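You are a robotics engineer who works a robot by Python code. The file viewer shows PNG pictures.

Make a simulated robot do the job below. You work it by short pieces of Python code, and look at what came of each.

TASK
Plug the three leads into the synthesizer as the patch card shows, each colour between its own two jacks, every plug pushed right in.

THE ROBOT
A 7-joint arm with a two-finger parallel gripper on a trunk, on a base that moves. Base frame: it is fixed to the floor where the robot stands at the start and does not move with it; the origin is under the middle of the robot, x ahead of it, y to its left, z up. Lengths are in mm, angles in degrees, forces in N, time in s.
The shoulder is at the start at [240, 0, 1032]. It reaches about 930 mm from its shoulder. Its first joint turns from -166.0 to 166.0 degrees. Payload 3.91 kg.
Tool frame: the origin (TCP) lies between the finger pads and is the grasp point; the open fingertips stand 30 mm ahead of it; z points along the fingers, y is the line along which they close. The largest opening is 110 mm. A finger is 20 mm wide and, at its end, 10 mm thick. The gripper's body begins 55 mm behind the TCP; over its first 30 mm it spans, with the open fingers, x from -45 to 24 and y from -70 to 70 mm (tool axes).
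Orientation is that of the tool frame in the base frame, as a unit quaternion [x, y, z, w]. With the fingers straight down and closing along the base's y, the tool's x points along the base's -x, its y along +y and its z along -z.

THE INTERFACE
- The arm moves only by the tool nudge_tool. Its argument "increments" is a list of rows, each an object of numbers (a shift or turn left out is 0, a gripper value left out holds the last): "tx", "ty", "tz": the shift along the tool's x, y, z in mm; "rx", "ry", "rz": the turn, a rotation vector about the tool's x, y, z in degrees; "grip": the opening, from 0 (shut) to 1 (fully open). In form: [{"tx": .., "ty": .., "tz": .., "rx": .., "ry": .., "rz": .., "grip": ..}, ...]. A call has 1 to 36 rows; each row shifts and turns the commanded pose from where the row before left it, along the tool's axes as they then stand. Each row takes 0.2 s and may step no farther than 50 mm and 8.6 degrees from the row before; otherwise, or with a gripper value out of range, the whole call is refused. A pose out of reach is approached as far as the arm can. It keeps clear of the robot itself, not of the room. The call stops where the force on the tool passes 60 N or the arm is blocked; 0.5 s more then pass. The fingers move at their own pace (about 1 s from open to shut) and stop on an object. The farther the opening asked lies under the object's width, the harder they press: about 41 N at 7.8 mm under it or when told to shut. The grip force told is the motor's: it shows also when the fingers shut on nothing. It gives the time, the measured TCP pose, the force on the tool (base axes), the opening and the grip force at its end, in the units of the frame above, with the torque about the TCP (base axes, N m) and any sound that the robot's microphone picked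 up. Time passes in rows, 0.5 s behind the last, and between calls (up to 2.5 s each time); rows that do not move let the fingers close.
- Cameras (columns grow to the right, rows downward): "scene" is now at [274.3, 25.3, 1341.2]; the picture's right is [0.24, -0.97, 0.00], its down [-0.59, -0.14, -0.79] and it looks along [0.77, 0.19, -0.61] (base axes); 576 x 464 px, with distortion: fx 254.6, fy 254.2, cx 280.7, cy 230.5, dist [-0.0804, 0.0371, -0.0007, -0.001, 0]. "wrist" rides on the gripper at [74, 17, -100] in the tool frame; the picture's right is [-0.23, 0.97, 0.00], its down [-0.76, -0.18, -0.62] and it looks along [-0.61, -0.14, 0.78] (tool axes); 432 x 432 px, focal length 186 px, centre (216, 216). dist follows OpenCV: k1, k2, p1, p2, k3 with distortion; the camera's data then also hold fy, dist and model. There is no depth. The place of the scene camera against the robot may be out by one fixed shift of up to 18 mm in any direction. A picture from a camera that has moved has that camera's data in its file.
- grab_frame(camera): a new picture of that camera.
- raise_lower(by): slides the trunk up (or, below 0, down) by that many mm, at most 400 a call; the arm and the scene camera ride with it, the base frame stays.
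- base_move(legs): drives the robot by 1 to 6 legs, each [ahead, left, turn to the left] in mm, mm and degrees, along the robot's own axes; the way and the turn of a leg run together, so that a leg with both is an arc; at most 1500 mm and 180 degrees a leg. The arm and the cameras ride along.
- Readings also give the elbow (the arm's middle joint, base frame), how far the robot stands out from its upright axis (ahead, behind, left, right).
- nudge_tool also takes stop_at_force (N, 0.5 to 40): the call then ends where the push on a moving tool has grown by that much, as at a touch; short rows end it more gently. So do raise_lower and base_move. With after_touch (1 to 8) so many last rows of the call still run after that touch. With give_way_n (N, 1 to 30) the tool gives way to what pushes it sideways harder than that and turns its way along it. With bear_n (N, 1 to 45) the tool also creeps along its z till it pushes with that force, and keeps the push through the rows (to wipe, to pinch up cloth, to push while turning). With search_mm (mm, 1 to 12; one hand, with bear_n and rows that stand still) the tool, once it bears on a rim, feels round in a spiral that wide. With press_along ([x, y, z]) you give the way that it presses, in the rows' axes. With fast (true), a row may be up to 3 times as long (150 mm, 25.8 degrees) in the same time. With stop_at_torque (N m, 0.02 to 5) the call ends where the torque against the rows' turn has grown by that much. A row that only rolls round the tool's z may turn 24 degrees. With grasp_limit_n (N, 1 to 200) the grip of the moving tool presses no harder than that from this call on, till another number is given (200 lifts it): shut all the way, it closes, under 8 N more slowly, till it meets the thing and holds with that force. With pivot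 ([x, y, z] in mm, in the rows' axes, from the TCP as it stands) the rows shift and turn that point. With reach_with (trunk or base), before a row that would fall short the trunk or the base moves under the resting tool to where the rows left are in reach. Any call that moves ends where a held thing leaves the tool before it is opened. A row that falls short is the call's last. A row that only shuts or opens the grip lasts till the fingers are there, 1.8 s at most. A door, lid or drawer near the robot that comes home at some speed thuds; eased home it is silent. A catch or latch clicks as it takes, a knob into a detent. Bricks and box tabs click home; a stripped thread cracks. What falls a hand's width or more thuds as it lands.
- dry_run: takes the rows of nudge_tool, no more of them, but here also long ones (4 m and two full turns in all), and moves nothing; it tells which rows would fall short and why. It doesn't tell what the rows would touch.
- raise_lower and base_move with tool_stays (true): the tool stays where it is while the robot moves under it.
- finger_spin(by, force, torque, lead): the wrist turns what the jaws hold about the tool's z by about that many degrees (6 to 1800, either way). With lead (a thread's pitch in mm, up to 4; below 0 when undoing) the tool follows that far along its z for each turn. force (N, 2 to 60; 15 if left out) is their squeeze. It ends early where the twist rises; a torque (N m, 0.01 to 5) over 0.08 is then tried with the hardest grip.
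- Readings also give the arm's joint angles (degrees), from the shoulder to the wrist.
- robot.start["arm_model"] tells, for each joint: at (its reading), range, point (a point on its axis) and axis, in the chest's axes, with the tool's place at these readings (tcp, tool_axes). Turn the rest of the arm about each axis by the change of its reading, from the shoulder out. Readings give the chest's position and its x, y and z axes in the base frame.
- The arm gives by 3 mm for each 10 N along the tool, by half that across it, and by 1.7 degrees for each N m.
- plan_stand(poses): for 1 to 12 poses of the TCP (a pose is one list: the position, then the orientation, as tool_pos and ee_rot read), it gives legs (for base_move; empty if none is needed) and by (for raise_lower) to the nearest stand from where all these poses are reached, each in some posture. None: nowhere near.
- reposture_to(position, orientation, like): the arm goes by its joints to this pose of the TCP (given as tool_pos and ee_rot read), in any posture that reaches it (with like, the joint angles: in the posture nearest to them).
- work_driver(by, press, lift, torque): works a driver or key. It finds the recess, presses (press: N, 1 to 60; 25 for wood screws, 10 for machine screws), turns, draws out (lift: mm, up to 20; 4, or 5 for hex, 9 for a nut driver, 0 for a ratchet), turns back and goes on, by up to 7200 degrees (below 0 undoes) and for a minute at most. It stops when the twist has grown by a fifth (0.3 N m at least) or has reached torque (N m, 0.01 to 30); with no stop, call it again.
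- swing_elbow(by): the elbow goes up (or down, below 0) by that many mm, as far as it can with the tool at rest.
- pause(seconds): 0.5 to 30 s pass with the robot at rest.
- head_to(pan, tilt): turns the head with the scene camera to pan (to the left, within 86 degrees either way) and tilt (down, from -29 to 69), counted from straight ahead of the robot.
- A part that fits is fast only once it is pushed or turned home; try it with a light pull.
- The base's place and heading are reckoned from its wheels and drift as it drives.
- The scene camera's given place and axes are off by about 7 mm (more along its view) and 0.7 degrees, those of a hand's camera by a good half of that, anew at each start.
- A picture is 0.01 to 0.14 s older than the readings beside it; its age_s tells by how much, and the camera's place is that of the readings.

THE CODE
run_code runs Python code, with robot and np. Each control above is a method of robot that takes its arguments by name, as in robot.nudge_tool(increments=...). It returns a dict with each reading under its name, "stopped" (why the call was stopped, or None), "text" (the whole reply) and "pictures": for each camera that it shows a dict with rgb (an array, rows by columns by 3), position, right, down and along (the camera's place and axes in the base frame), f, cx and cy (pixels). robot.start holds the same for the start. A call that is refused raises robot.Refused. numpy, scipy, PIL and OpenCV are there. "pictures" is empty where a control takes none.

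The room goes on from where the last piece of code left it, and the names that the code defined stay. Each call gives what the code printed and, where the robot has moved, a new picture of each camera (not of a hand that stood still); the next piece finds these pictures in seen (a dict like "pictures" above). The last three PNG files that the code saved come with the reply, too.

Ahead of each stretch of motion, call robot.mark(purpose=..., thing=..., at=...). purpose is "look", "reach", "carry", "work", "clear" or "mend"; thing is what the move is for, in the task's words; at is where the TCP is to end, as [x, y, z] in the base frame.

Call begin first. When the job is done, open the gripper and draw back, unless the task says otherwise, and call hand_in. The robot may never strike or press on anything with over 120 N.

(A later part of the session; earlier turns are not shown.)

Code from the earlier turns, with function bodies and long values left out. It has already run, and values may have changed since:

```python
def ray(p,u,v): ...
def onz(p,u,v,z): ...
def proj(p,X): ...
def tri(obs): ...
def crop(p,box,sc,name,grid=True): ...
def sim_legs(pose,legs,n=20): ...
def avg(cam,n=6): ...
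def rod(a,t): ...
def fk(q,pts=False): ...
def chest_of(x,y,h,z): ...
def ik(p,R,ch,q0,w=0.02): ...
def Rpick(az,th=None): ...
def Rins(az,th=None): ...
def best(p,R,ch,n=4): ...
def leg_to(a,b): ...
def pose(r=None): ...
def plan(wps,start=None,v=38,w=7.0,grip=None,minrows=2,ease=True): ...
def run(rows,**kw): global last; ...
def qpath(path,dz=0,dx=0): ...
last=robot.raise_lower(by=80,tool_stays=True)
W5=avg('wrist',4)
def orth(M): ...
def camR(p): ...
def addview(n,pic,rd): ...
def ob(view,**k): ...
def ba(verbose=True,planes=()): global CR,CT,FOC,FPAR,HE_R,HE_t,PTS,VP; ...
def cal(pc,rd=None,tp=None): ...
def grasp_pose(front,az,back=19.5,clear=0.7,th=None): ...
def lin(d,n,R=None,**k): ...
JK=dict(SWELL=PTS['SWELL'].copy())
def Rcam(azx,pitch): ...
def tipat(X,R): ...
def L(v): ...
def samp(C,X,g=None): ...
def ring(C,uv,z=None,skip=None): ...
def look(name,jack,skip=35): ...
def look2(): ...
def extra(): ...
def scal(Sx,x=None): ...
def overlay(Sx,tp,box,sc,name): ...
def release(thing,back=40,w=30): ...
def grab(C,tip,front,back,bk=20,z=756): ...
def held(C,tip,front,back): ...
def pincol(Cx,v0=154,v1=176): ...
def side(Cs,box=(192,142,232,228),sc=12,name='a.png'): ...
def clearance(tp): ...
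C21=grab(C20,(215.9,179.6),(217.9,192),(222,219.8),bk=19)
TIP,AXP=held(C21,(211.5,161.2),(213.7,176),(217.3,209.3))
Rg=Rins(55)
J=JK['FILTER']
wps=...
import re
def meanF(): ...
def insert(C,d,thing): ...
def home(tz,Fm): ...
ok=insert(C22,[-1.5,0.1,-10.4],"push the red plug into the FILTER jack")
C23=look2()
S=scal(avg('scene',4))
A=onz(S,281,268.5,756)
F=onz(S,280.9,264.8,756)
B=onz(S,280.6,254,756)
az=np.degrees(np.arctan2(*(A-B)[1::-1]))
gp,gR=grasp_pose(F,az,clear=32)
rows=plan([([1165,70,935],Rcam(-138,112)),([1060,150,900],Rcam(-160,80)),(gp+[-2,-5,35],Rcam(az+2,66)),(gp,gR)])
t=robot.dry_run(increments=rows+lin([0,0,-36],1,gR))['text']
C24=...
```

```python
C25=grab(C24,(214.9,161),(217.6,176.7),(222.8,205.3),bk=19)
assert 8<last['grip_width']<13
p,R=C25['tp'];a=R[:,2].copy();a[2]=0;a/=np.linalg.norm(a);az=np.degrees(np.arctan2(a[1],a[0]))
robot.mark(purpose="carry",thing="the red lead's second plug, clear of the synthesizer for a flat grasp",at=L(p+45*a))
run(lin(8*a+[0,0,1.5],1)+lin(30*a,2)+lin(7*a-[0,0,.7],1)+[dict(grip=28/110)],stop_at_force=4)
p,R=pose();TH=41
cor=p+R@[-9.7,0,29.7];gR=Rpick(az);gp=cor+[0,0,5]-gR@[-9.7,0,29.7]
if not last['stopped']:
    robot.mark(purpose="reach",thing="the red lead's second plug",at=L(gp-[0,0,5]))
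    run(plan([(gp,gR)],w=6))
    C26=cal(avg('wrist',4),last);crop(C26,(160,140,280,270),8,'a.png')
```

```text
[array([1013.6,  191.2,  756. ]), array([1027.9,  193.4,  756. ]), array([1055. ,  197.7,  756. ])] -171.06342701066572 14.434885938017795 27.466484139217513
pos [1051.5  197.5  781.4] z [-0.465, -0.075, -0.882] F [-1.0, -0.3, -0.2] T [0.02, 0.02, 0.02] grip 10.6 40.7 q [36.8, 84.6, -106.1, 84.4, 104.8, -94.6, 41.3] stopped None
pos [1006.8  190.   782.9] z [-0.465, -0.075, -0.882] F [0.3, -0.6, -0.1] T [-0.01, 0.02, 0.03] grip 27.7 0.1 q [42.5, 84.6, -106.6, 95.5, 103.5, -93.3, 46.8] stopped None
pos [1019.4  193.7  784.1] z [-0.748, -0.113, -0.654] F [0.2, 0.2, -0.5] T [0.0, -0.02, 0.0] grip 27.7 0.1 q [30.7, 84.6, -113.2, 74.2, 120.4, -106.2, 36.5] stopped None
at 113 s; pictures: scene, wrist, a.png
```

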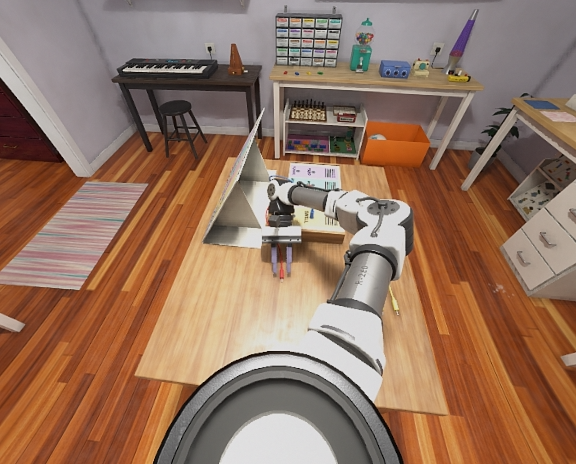

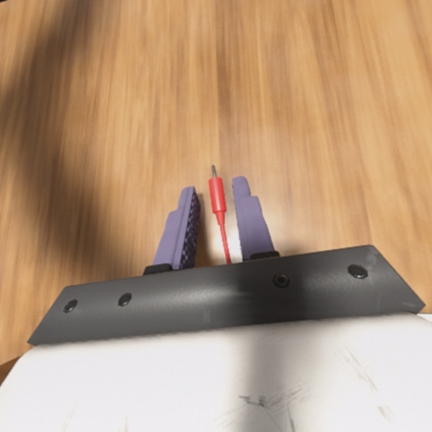

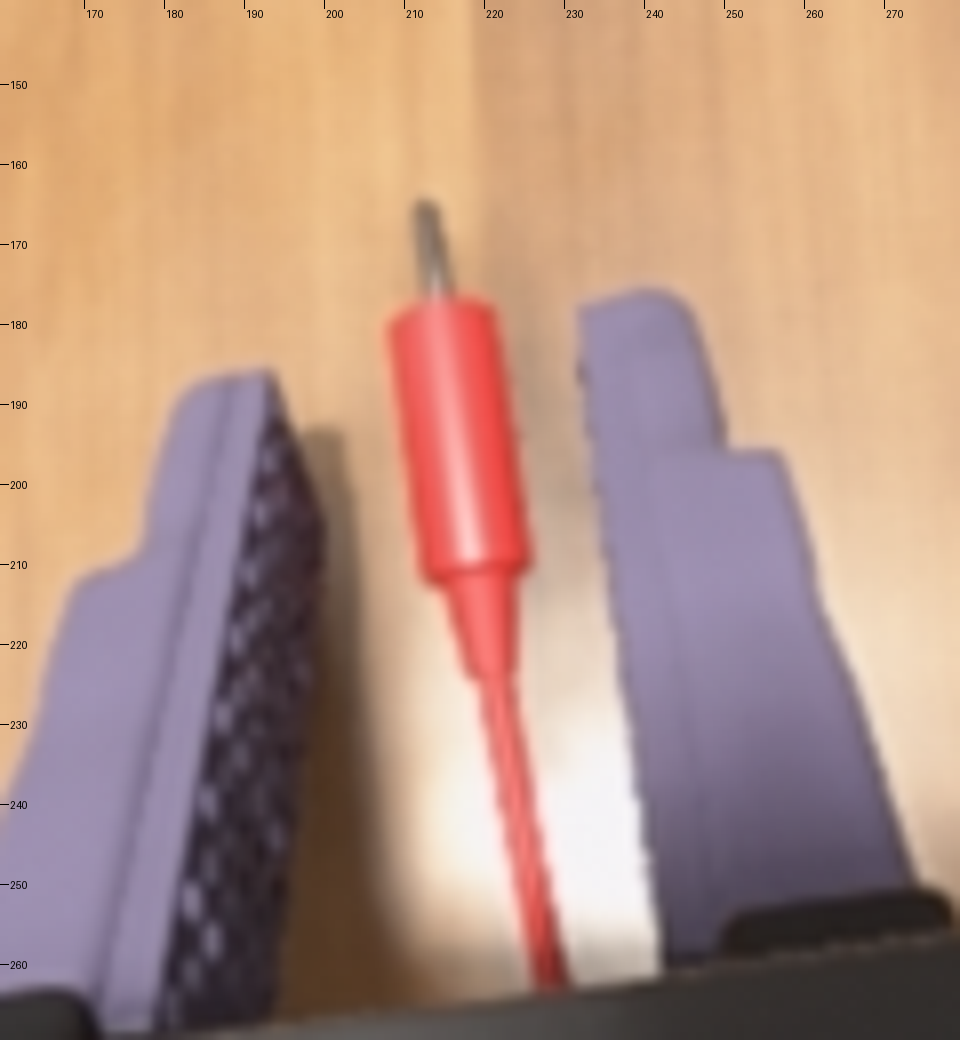

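```python
C27=grab(C26,(212.5,164.3),(214.6,178.6),(219,211.3),bk=19);print(C27['tp'][0])
for azi in (35,42,50):
  for dx in (0,50,70):
    ch=chest_of(352+dx,124,3,1112);R=Rins(azi);o=best(JK['SQUARE']+[0,0,-14]-R@np.array([16.7,0,51]),R,ch,1);print(azi,dx,o[2],round(o[3],1))
```

```text
[array([969.1, 185. , 756. ]), array([982. , 186.9, 756. ]), array([1010.2,  190.8,  756. ])] -171.9048046653959 13.10242213069865 28.41622407717131
pos [1017.4  190.3  777.2] z [-0.742, -0.11, -0.662] F [0.3, -0.5, -0.6] T [0.0, -0.01, 0.03] grip 10.4 40.6 q [31.3, 84.0, -113.2, 74.9, 119.6, -105.2, 36.9] stopped None
[1017.2  190.6  777.4]
35 0 [ 11.4  78.8 -75.4  11.3 101.1 -47.8 -44.5] 14.5
35 50 [ 29.   73.9 -77.8  45.9  84.4 -48.3 -22.2] 0.0
35 70 [ 33.9  73.  -79.9  55.1  81.  -48.4 -16.2] 0.0
42 0 [ 12.4  78.8 -74.   11.3 103.9 -50.9 -53.2] 25.3
42 50 [ 26.   73.7 -73.1  38.4  90.2 -52.3 -37.1] 0.0
42 70 [ 31.9  72.5 -76.2  49.4  87.2 -51.7 -30.3] 0.0
50 0 [ 13.3  78.7 -72.4  11.2 106.  -54.7 -61.9] 39.2
50 50 [ 19.1  75.4 -65.9  22.8  95.4 -58.7 -56. ] 0.0
50 70 [ 28.   72.5 -70.9  40.4  92.6 -57.2 -46.1] 0.0
at 116 s; pictures: scene, wrist, a.png
```

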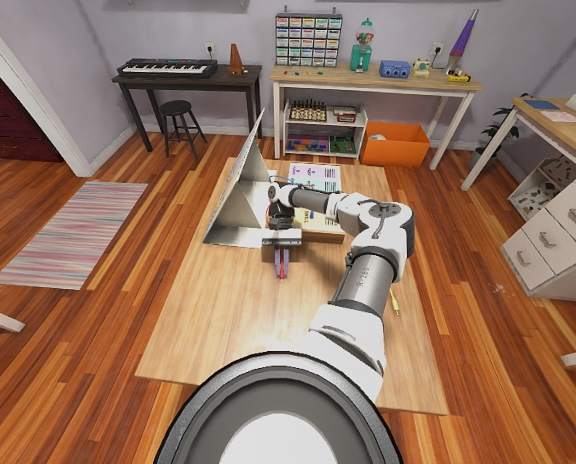

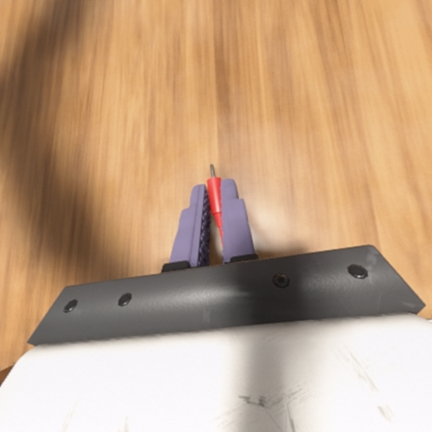

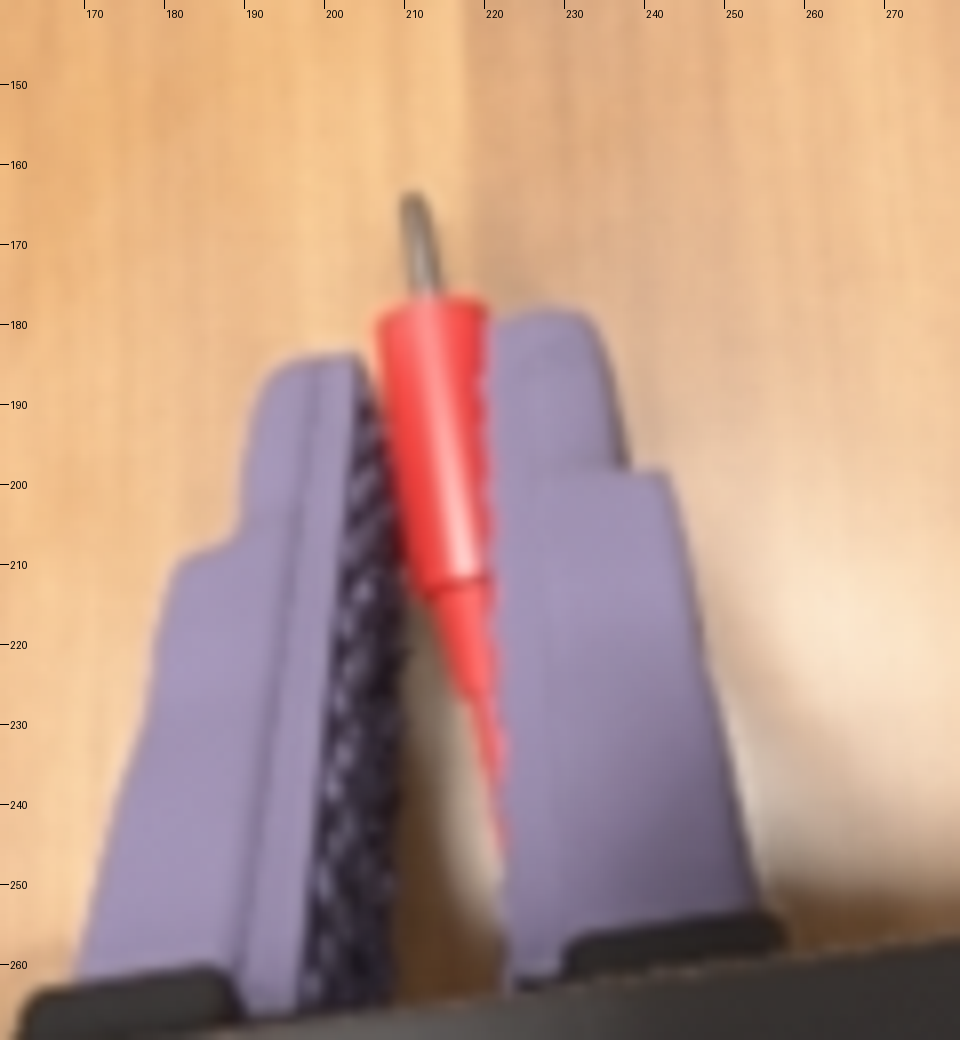

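```python
TIP,AXP=held(C27,(210.9,163.2),(213.2,178.6),(217.8,212.8))
Rg=Rins(45);J=JK['SQUARE']
wps=[tipat([985,186,800],Rcam(-170,50)),tipat([1090,182,880],Rcam(-160,85)),tipat([1190,180,895],Rcam(-150,108))]
rows=plan(wps,v=32);qpath(plan.path)
t=robot.dry_run(increments=rows)['text'];print(t)
if t.startswith('every row'):
    robot.mark(purpose="carry",thing="the red lead's second plug to the SQUARE jack",at=L(tipat(J,Rg)[0]))
    run(rows)
    last=robot.base_move(legs=[[70,0,0]]);print(last['text'])
    C28=cal(avg('wrist',4),last);side([C27,C28]);crop(C28,(0,0,432,280),3,'c.png')
    S=scal(avg('scene',4));crop(S,(240,150,360,280),8,'b.png')
```

```text
held 756.2 [array([15.5,  0. , 49.6]), array([ 6.7, -0. , 39.6]), array([-12. ,  -0.5,  18.5])] [0.662, 0.012, 0.749]
0 [  31.4   88.1 -114.9   77.6  121.9 -102.2   36.6] 0.0 [ 923.1   -9.3 1083.8]
3 [  36.6   99.7 -109.3   89.4  118.6  -93.5   36.4] 0.0 [ 907.3  -36.6 1159.6]
6 [  42.2  102.9 -100.3   94.4  108.   -86.8   33.4] 0.0 [ 886.8  -62.4 1184.7]
9 [ 46.8  99.4 -93.5  95.2  95.7 -77.4  25.2] 0.0 [ 872.5  -87.6 1167.1]
11 [ 48.4  96.  -91.1  93.7  90.1 -71.4  19.2] 0.0 [ 868.4  -96.7 1147.7]
every row is in reach
pos [1189.9  181.4  948.2] z [0.262, 0.153, -0.953] F [-0.3, -0.2, 0.5] T [-0.03, -0.01, 0.01] grip 10.3 41.4 q [48.0, 98.1, -92.9, 93.3, 92.5, -69.8, 19.1] stopped None
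time: 120.1
tool_pos: [1258.0, 184.2, 946.9]
ee_rot: [-0.253, 0.955, 0.041, 0.147]
wrist_force: [0.2, -0.4, -0.4]
wrist_torque: [0.0, -0.02, 0.01]
grip_width: 10.3
gripper_force: 40.9
joint angles: [48.0, 98.2, -92.9, 93.4, 92.5, -69.9, 19.2]
elbow: [937.1, -93.3, 1160.7]
trunk travel left (down, up): [-625.0, 58.0]
robot x, y, heading: [424.0, 126.4, 2.9]
stands out: [870.0, 340.0, 340.0, 340.0]
chest position: [559.9, 131.8, 1110.1]
chest axes: [[0.9987, 0.0513, -0.0005], [-0.0513, 0.9987, 0.0], [0.0005, 0.0, 1.0]]
head pan, tilt: [5.1, 47.9]
at 121 s; pictures: scene, wrist, a.png, c.png, b.png
```

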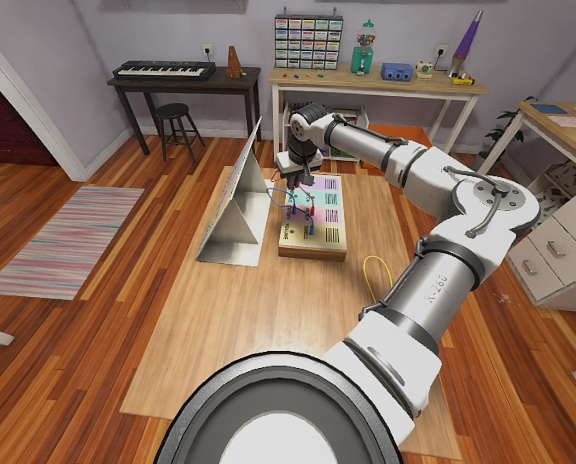

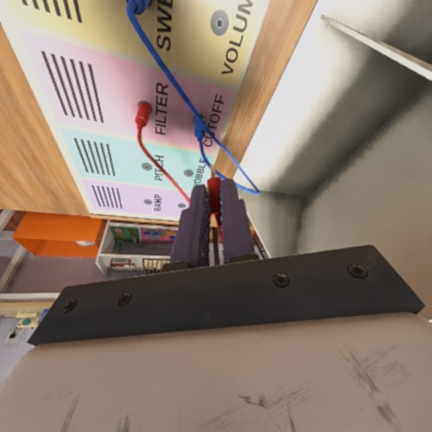

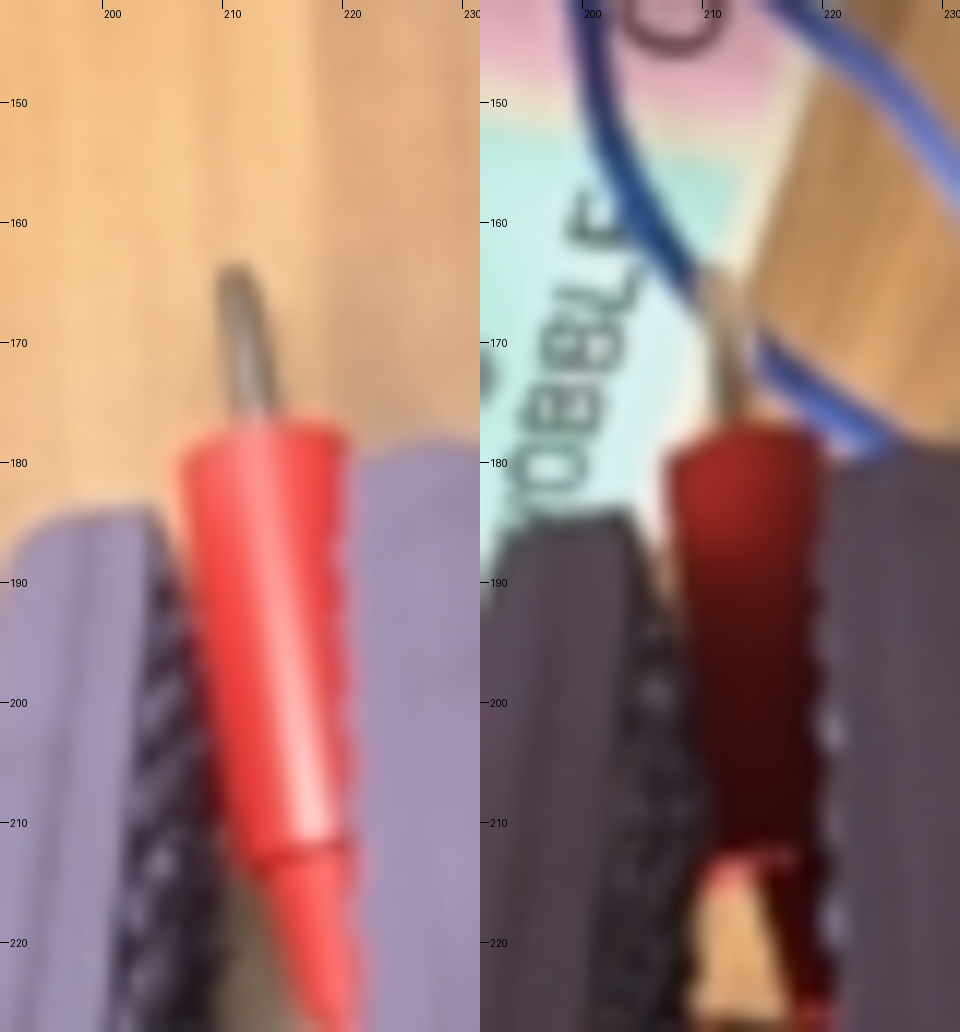

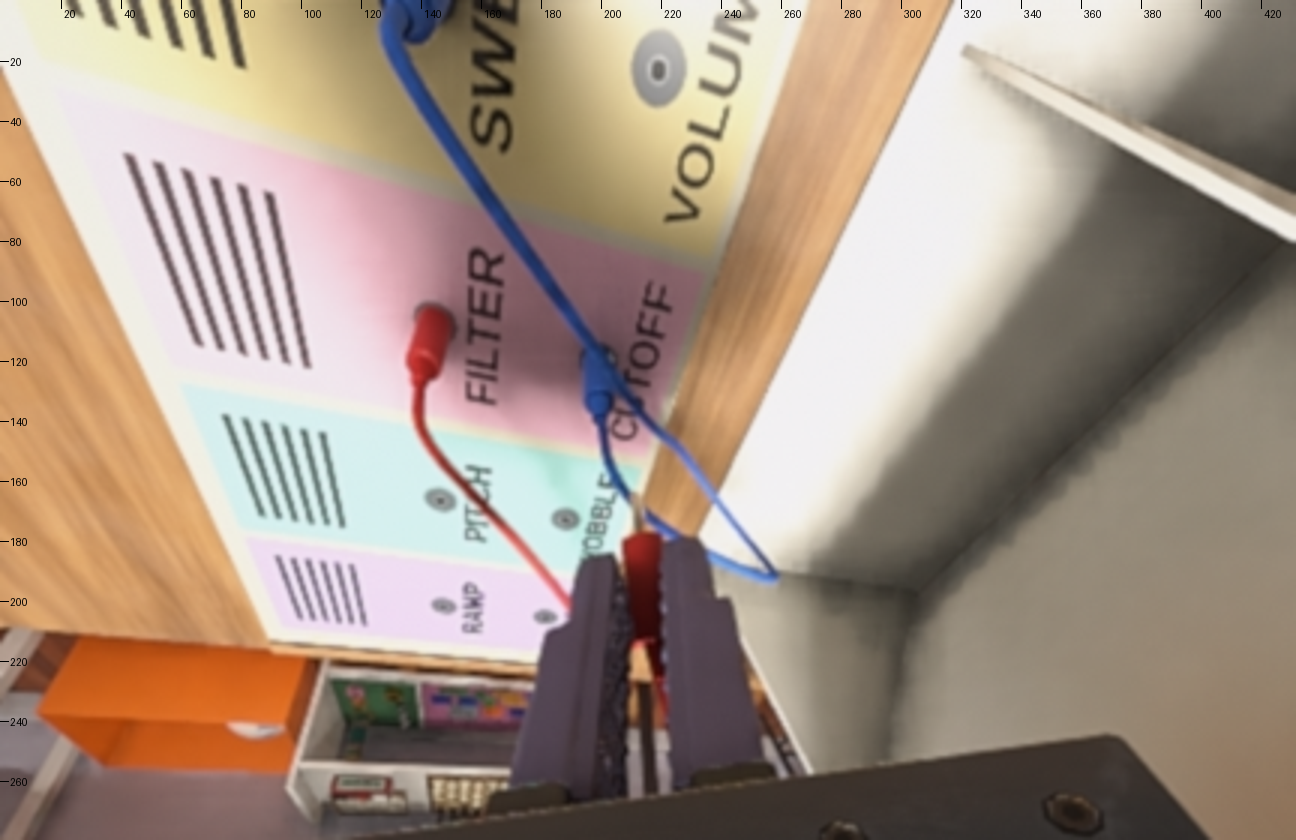

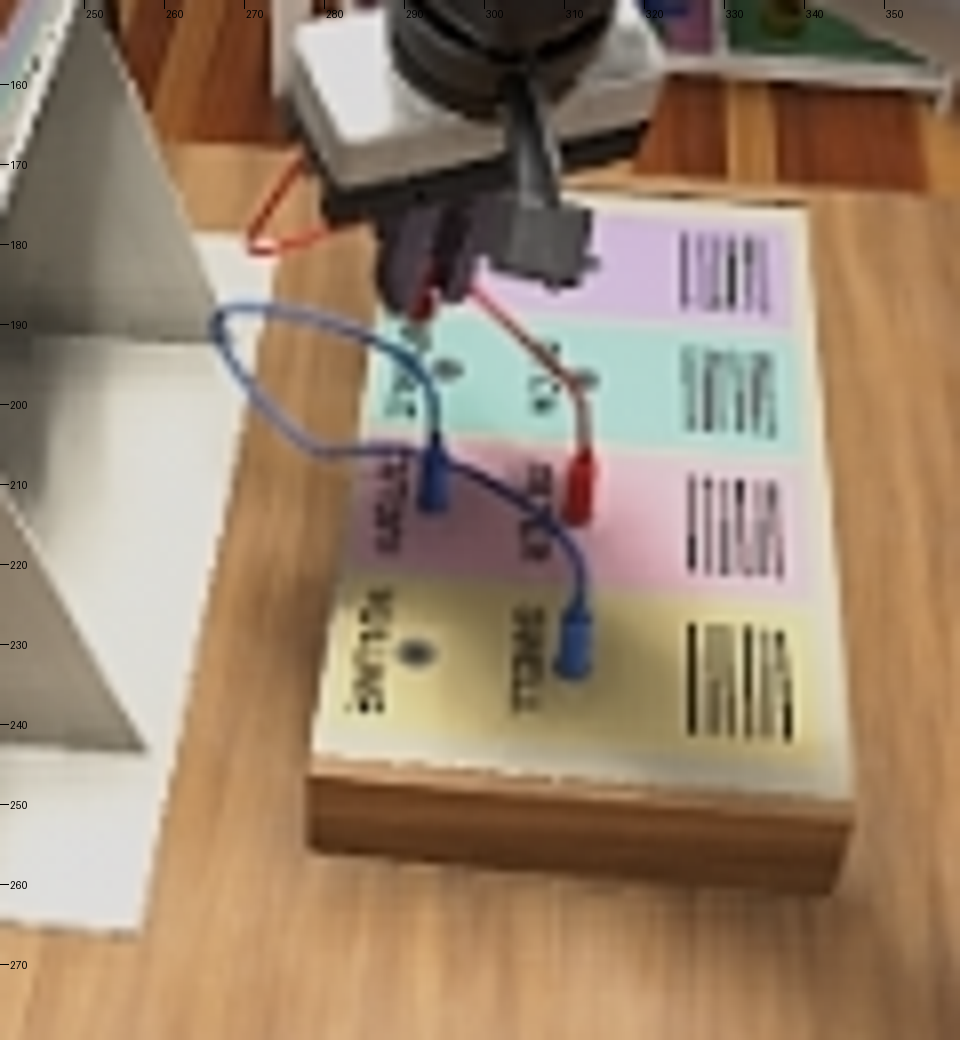

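```python
ds=[]
for n in ('VOLUME','PITCH','WOBBLE','RAMP','SQUARE'):
    c,px,rad=ring(C28,proj(C28,JK[n])[0]);print(n,c,c-JK[n],np.array(px),rad);ds.append(c-JK[n])
dd=np.mean(ds[:3],0);print(dd)
assert np.linalg.norm(dd)<6
for n in JK: JK[n]=JK[n]+dd
J=JK['SQUARE']
wps=[tipat([1370,155,897],Rcam(-140,120)),tipat(J+[-3,-6,55],Rcam(-135,130)),tipat(J+[0,0,12],Rg)]
rows=plan(wps,v=25);qpath(plan.path)
t=robot.dry_run(increments=rows+lin([0,0,-33],1,Rg))['text'];print(t)
if t.startswith('every row'):
    run(rows)
    C,c,tip=look('C29','SQUARE');side([C27,C29]);pincol(C27);pincol(C29)
    S=scal(avg('scene',4));crop(S,(240,150,360,280),8,'b.png')
```

```text
VOLUME [1193.9  177.7  799.8] [ 0.1 -0.6  0. ] [219.1  22.9] 7.43
PITCH [1362.8  123.   799.8] [-0.9 -1.   0. ] [146.5 166.2] 7.02
WOBBLE [1360.8  183.1  799.8] [-0.8 -1.1  0. ] [188.1 172.7] 7.03
RAMP [1445.8  125.6  799.8] [-1.9 -1.3  0. ] [147.5 201.5] 6.86
SQUARE [1443.6  185.5  799.8] [-2.  -1.6  0. ] [181.3 205.1] 6.73
[-0.5 -0.9  0. ]
0 [ 48.   96.7 -92.   91.1  91.8 -69.5  16. ] 0.0 [ 937.4  -91.5 1150.6]
3 [ 45.8  91.  -88.1  77.3  92.3 -65.2  -3.3] 0.0 [ 947.7  -81.9 1117.4]
6 [ 37.6  85.2 -83.5  59.1  95.  -59.8 -21.7] 0.0 [ 975.1  -38.5 1083.8]
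9 [ 32.7  78.3 -81.   49.5  96.3 -53.3 -33.3] 0.0 [ 984.1   -8.4 1042.5]
10 [ 32.4  77.1 -81.   48.8  96.1 -52.3 -34.2] 0.0 [ 983.6   -5.8 1035.2]
every row is in reach
pos [1431.9  170.7  858.5] z [0.464, 0.465, -0.754] F [-0.3, 0.1, -0.5] T [-0.02, 0.03, -0.05] grip 10.3 41.0 q [32.7, 77.7, -82.4, 49.1, 97.5, -51.7, -34.4] stopped None
jack [1444.1  185.9  799.8] [211.4 148.9] 7.52 known [1445.1  186.2  799.8] tip [1446.8  185.3  811.3] d [ -2.7   0.6 -11.5] d(known) [ -1.7   0.9 -11.5] axis [-0.013, 0.003, -1.0] tip px [[210.9 163.2]]
154:209.42/19 155:209.5/22 156:209.72/22 157:209.79/29 158:209.88/26 159:209.77/31 160:209.86/28 161:209.66/23 162:209.4/23 163:210.53/51 164:211.04/176 165:211.22/259 166:211.32/257 167:211.46/220 168:211.78/246 169:211.91/216 170:212.03/195 171:212.15/171 172:212.3/157 173:212.41/140 174:212.84/174 175:212.9/164
154:208.4/78 155:208.66/22 156:208.48/9 157:209.53/56 158:208.76/66 159:205.0/0 160:205.0/0 161:205.0/0 162:206.0/0 163:209.89/106 164:209.69/271 165:209.64/362 166:210.05/330 167:211.21/322 168:211.54/371 169:211.74/348 170:211.97/327 171:212.15/322 172:212.28/336 173:212.35/362 174:212.4/395 175:212.37/347
at 123 s; pictures: scene, wrist, a.png, b.png
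```

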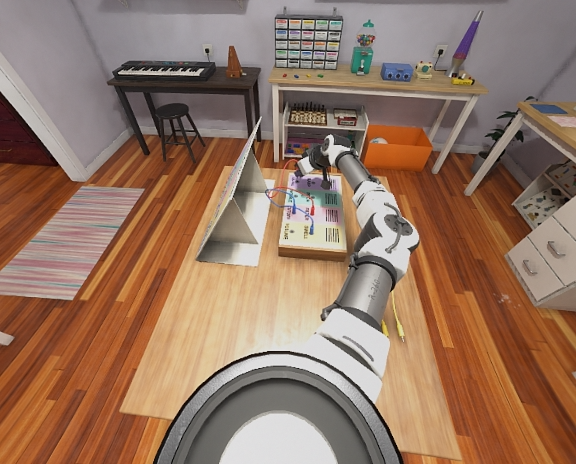

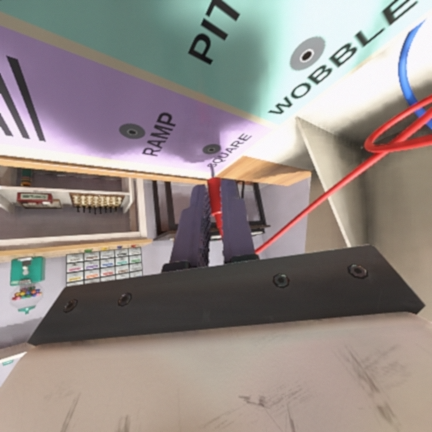

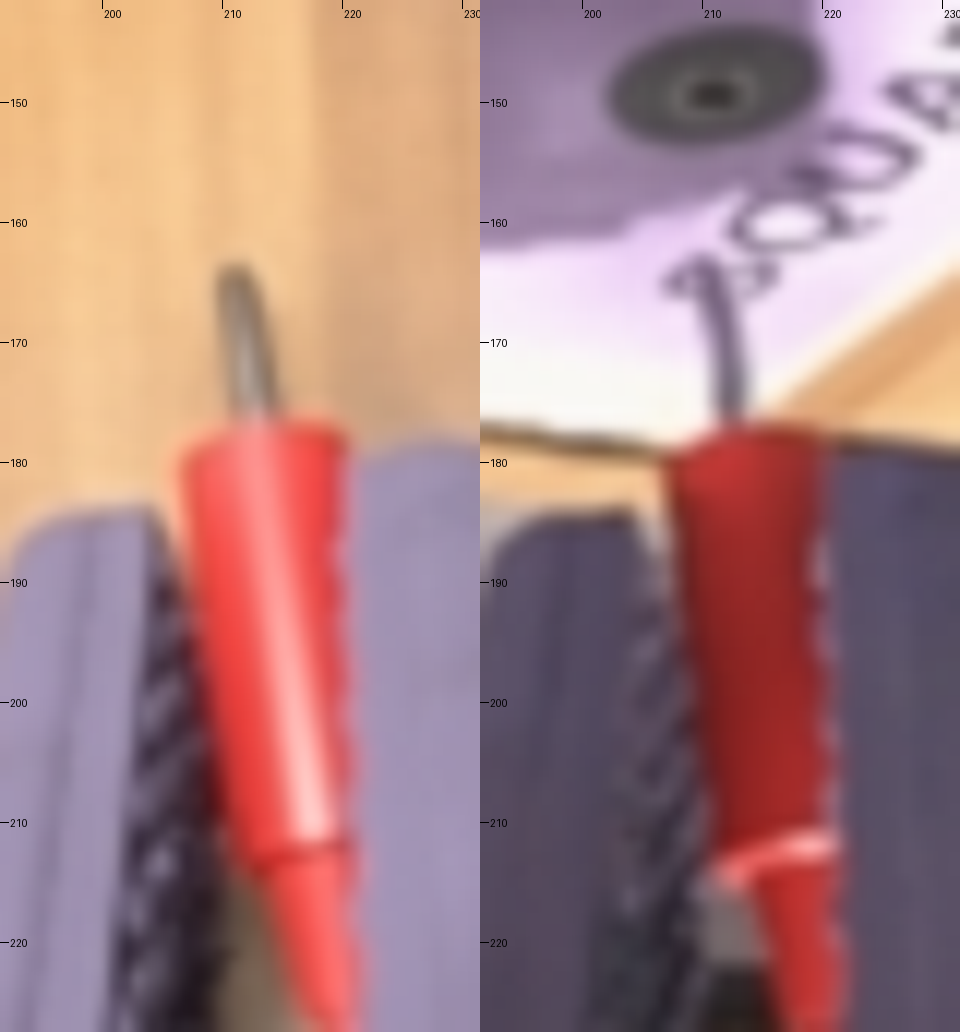

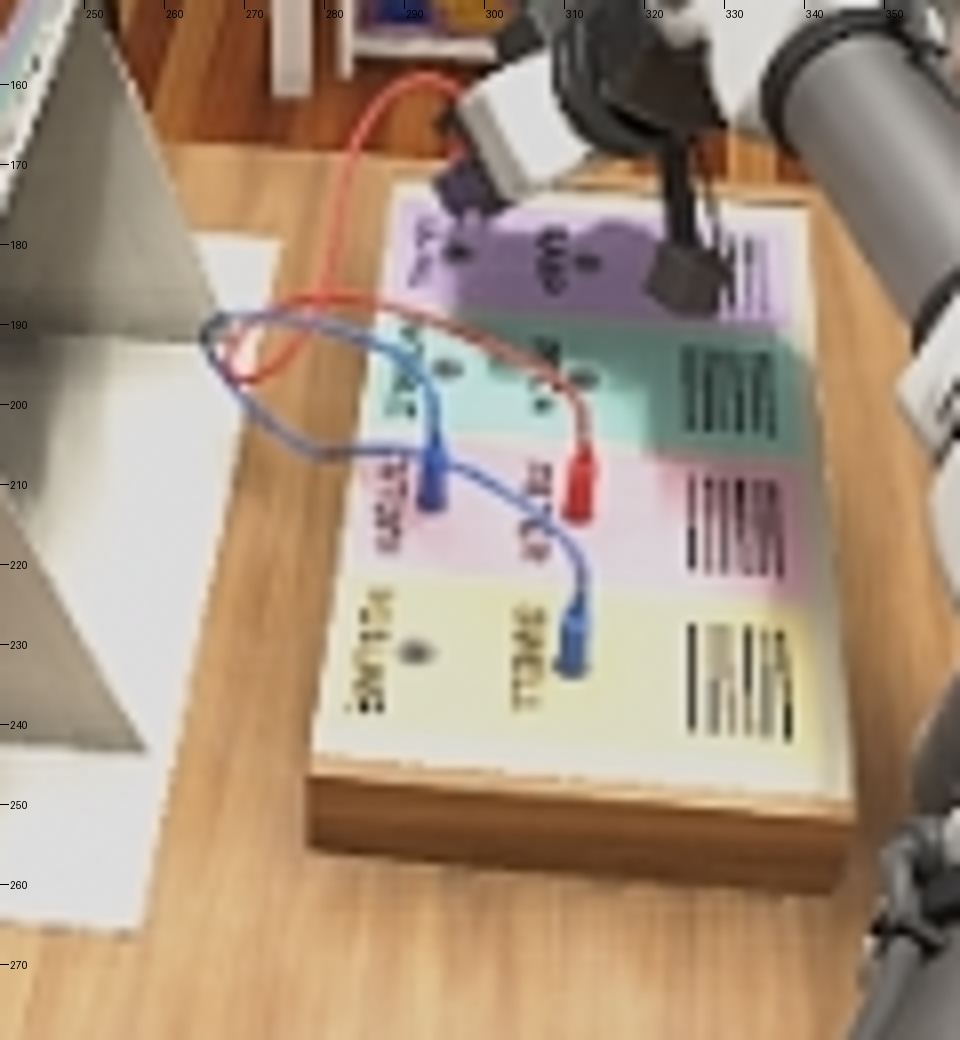

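```python
def home(tz,Fm,k=.66):
    run(lin([Fm[0]*.15,Fm[1]*.15,-(tz-786.3)-(12-Fm[2])*.58],9)+[{},{}],stop_at_force=30);extra()
    if 'snap' not in last['text'] or last['stopped']: return False
    run(lin([0,0,(meanF()[2]+2)*k],3)+[{},{},{}]);extra()
    return True
for n in ('WOBBLE','RAMP'): print(n,ring(C29,proj(C29,JK[n])[0])[0],JK[n])
ok=insert(C29,[-2.3,0.7,-11.5],"push the red plug into the SQUARE jack");print(ok)
C30=look2();side([C29,C30])
S=scal(avg('scene',4));crop(S,(240,150,360,280),8,'b.png')
```

```text
WOBBLE [1361.4  183.2  799.8] [1361.1  183.3  799.8]
RAMP [1446.2  125.9  799.8] [1447.2  126.   799.8]
pos [1429.   171.8  842.7] z [0.467, 0.462, -0.754] F [0.0, -1.8, 3.8] T [-0.02, -0.07, -0.03] grip 10.3 41.1 q [32.8, 76.7, -83.7, 49.1, 97.8, -50.0, -34.9] stopped None
['mean force: [0.45, -1.66, 3.49]']
tip z 795.0803798525673
pos [1428.8  170.5  833.2] z [0.472, 0.467, -0.748] F [1.3, -0.5, 8.4] T [0.06, -0.16, -0.03] grip 10.3 40.8 q [32.8, 75.6, -83.3, 48.7, 97.4, -49.2, -35.7] stopped None
['mean force: [1.86, -1.82, 8.37]', 'heard: snap']
pos [1429.3  170.8  833.5] z [0.465, 0.463, -0.755] F [0.4, -2.1, -1.5] T [-0.08, -0.05, -0.07] grip 10.3 41.4 q [32.4, 75.9, -83.3, 48.3, 97.3, -49.9, -35.5] stopped None
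['mean force: [0.71, -2.45, -1.2]']
True
tip [1443.9  185.6  786.1] axis [-0.013, 0.001, -1.0]
at 130 s; pictures: scene, wrist, a.png, b.png
```

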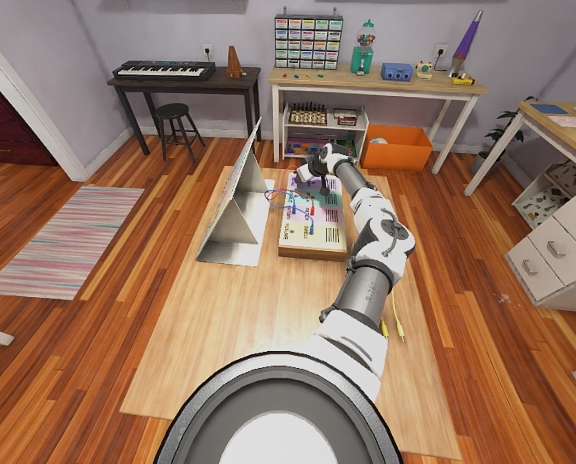

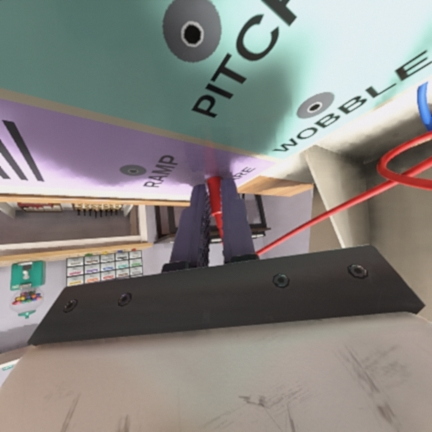

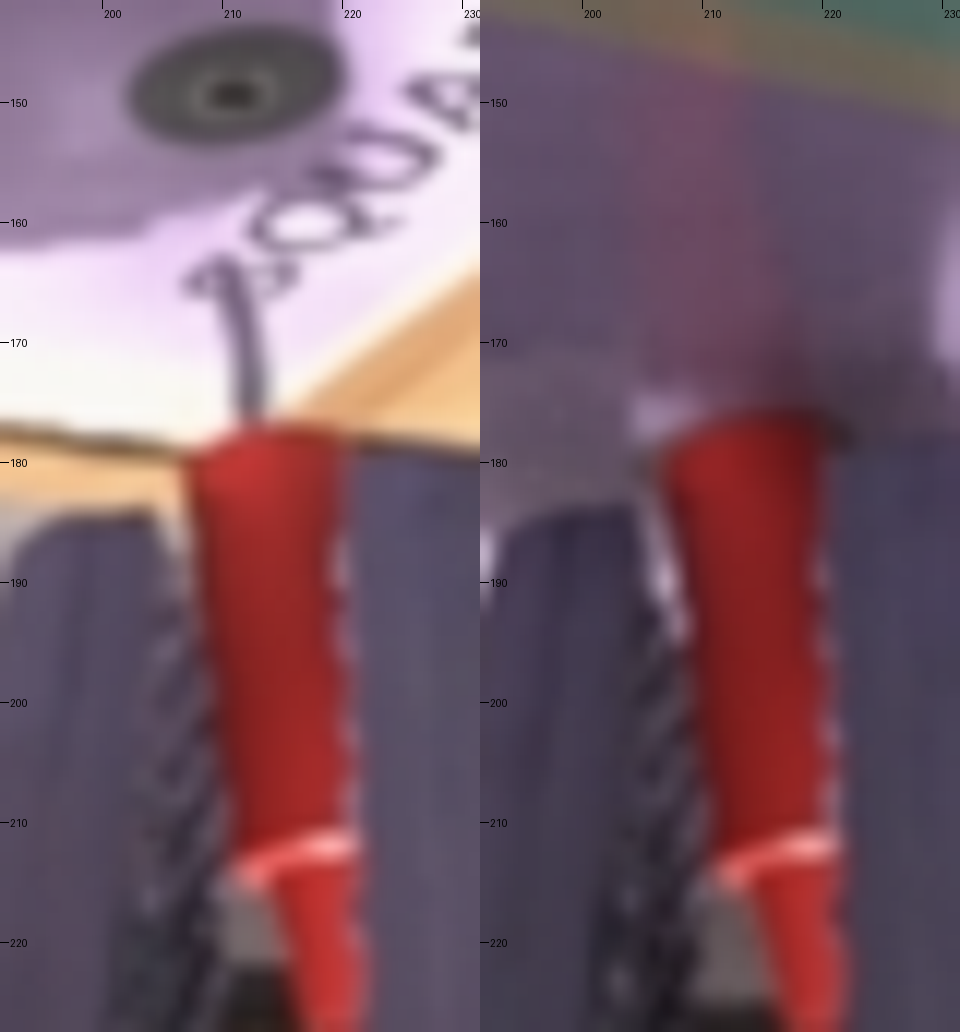

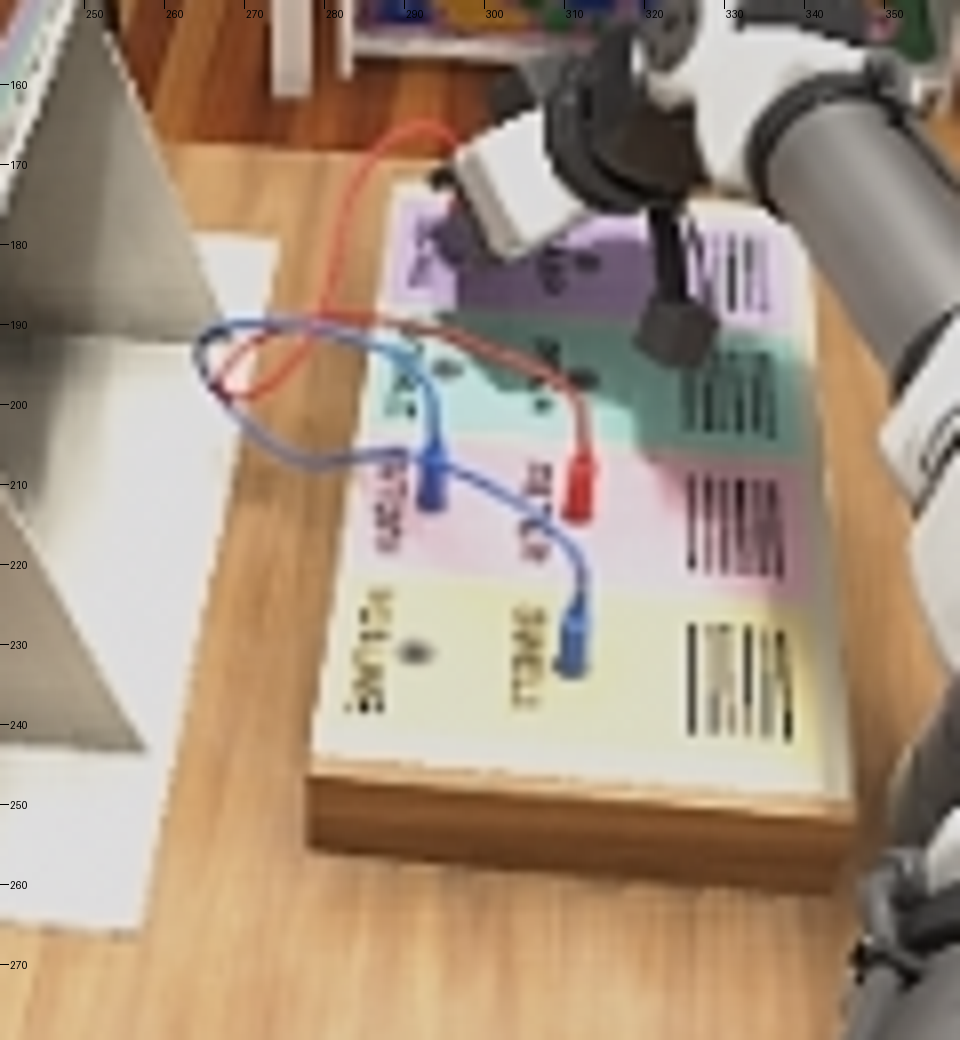

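```python
for n in ('WOBBLE','PITCH'): print(n,ring(C30,proj(C30,JK[n])[0])[0],JK[n])
C5=cal(W5,tp=VP['W5'])
A=onz(C5,348.2,46.9,756);F=onz(C5,335,46,756);B=onz(C5,299.5,44.5,756);az=np.degrees(np.arctan2(*(A-B)[1::-1]));print(A,F,B,az)
release("the red plug in SQUARE",back=45)
crop(avg('wrist',3),(150,120,330,280),6,'c.png')
TH=40
gp,gR=grasp_pose(F+dd,az,clear=32)
rows=plan([([1350,80,915],Rcam(-136,126)),([1130,-55,895],Rcam(-158,88)),(gp+[25,3,38],Rcam(az+2,52)),(gp,gR)]);qpath(plan.path)
t=robot.dry_run(increments=rows+lin([0,0,-36],1,gR))['text'];print(t)
if t.startswith('every row'):
    robot.mark(purpose="reach",thing="the yellow lead's first plug",at=L(gp-[0,0,31.5]))
    run(rows)
    C31=cal(avg('wrist',4),last);crop(C31,(160,140,280,270),8,'a.png')
```

```text
WOBBLE [1361.2  183.9  799.8] [1361.1  183.3  799.8]
PITCH [1363.   123.3  799.8] [1363.2  123.1  799.8]
[908. -93. 756.] [921.4 -91.2 756. ] [958.8 -85.  756. ] -171.10406592887293
pos [1407.8  151.6  869. ] z [0.466, 0.461, -0.755] F [-0.7, 0.1, -0.5] T [-0.03, -0.01, 0.01] grip 29.1 0.1 q [39.7, 78.6, -85.1, 59.1, 96.6, -51.2, -29.9] stopped None
0 [ 42.2  79.6 -85.2  62.1  96.4 -52.8 -28.6] 0.0 [ 958.8  -59.9 1048.5]
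3 [ 55.5  85.  -87.1  76.8  95.7 -61.5 -20.1] 0.0 [ 908.3 -125.9 1081. ]
6 [ 66.4  91.1 -91.8  90.   94.6 -72.8  -6.1] 0.0 [ 854.3 -168.9 1116.3]
9 [ 74.5  96.2 -96.5 100.6  95.2 -83.2   5.6] 0.0 [ 808.5 -191.5 1145.3]
12 [  76.5  100.3 -104.3  104.8  101.8  -93.2   11.9] 0.0 [ 795.8 -194.  1166.2]
15 [  72.9  102.3 -117.3  104.1  108.6  -99.    16.7] 0.0 [ 813.3 -185.5 1171.1]
17 [  67.7   99.9 -125.8   99.2  111.4 -101.2   16.6] 0.0 [ 840.6 -174.4 1152. ]
every row is in reach
pos [958.  -87.  808.7] z [-0.758, -0.114, -0.642] F [0.0, 0.1, -0.2] T [0.01, 0.01, -0.01] grip 29.1 0.1 q [70.7, 95.4, -120.7, 98.8, 107.5, -106.3, 18.1] stopped None
at 135 s; pictures: scene, wrist, c.png, a.png
```

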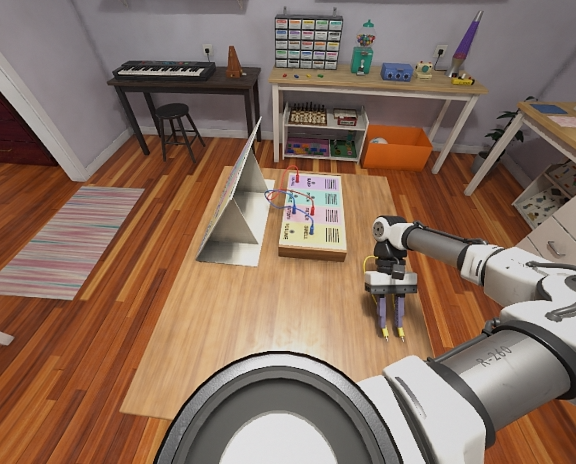

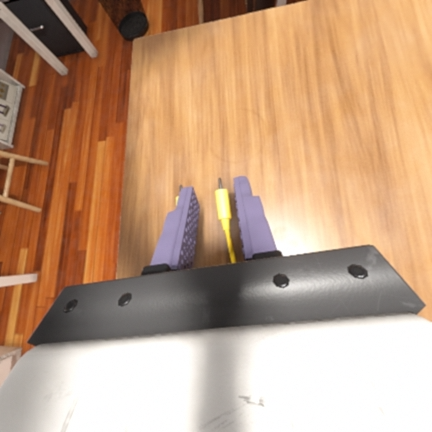

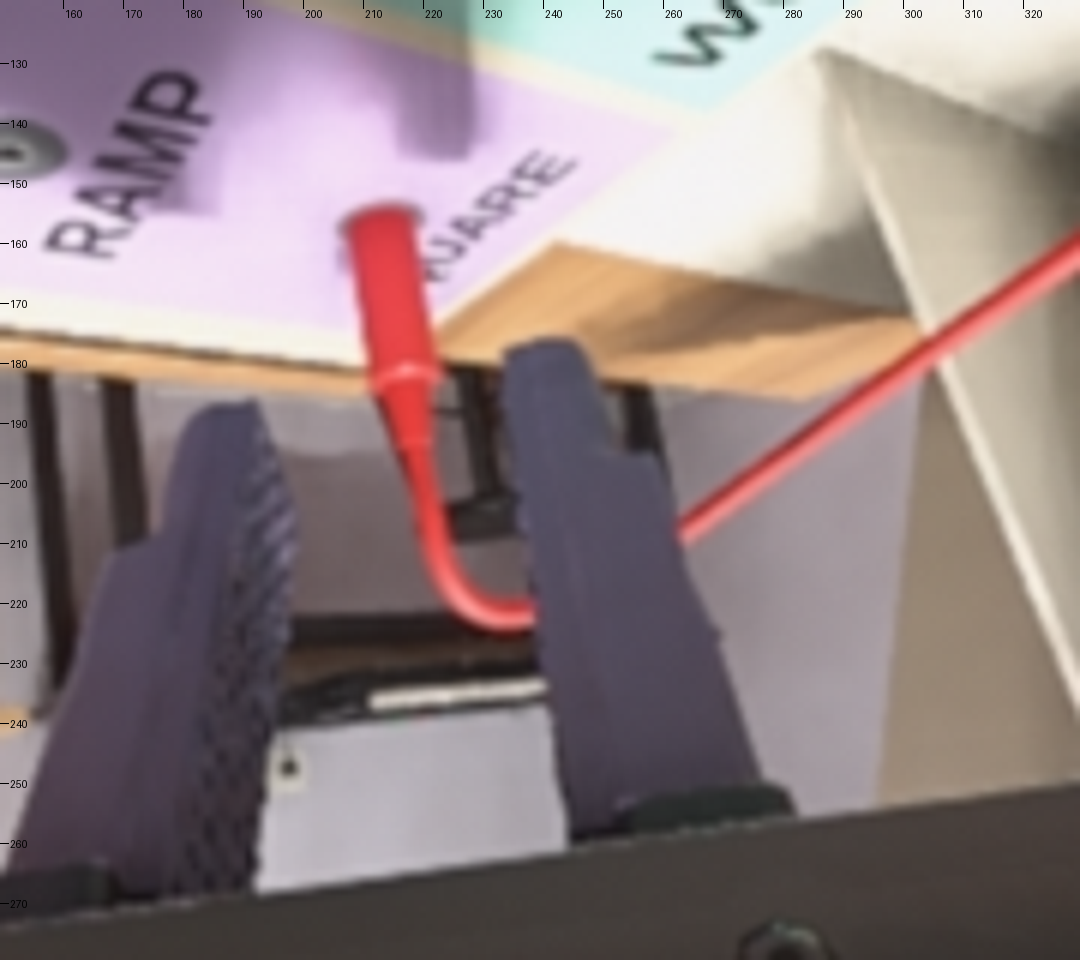

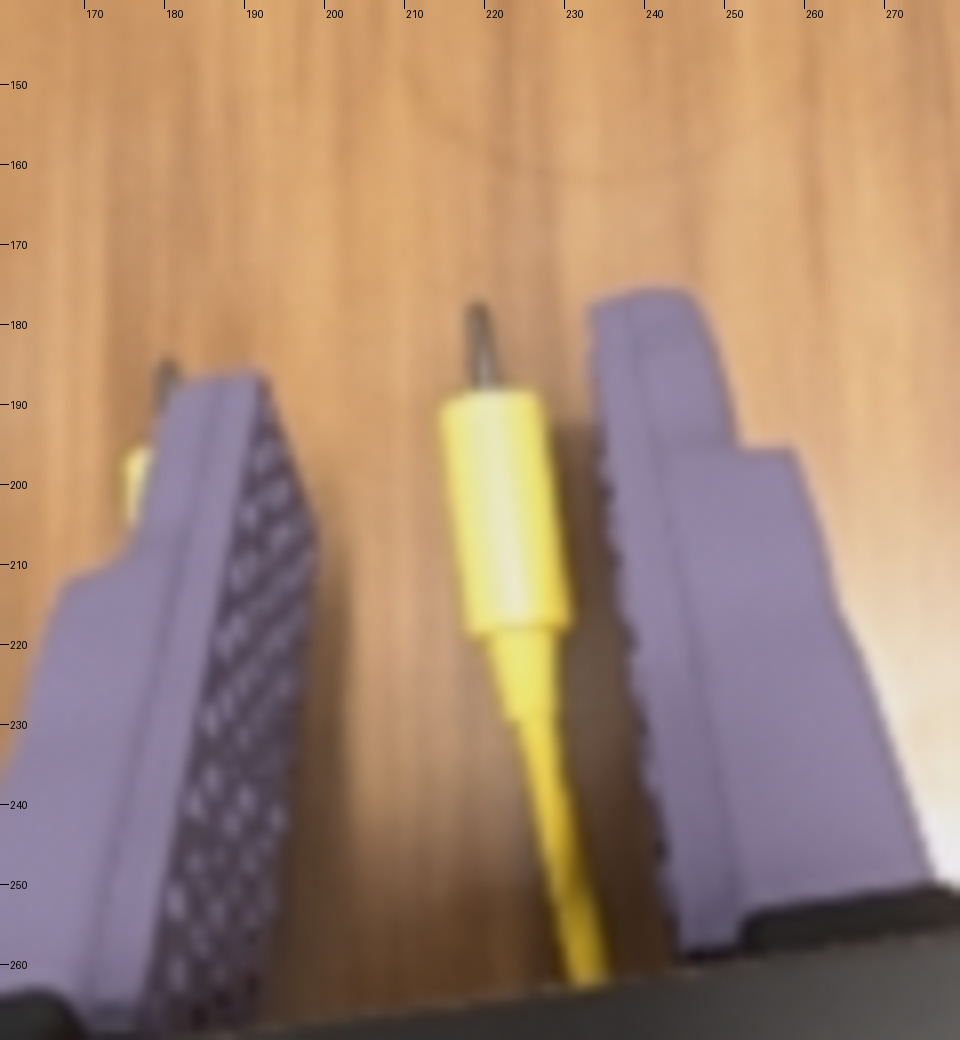

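```python
C32=grab(C31,(219,177.2),(220.8,190),(224.4,218.6),bk=19.5);print(C32['tp'][0])
S=scal(avg('scene',4));crop(S,(240,150,360,280),8,'b.png')
```

```text
[array([909.1, -92.3, 756. ]), array([922.3, -90.5, 756. ]), array([950.4, -86.9, 756. ])] -172.57846891082704 13.329206768013323 28.348225039085097
pos [957.1 -85.8 777.9] z [-0.759, -0.107, -0.642] F [-0.4, 0.3, 0.4] T [-0.01, -0.02, 0.0] grip 10.2 41.4 q [69.7, 92.1, -122.4, 96.2, 105.3, -104.9, 18.7] stopped None
[957.4 -85.8 778.2]
at 139 s; pictures: scene, wrist, a.png, b.png
```

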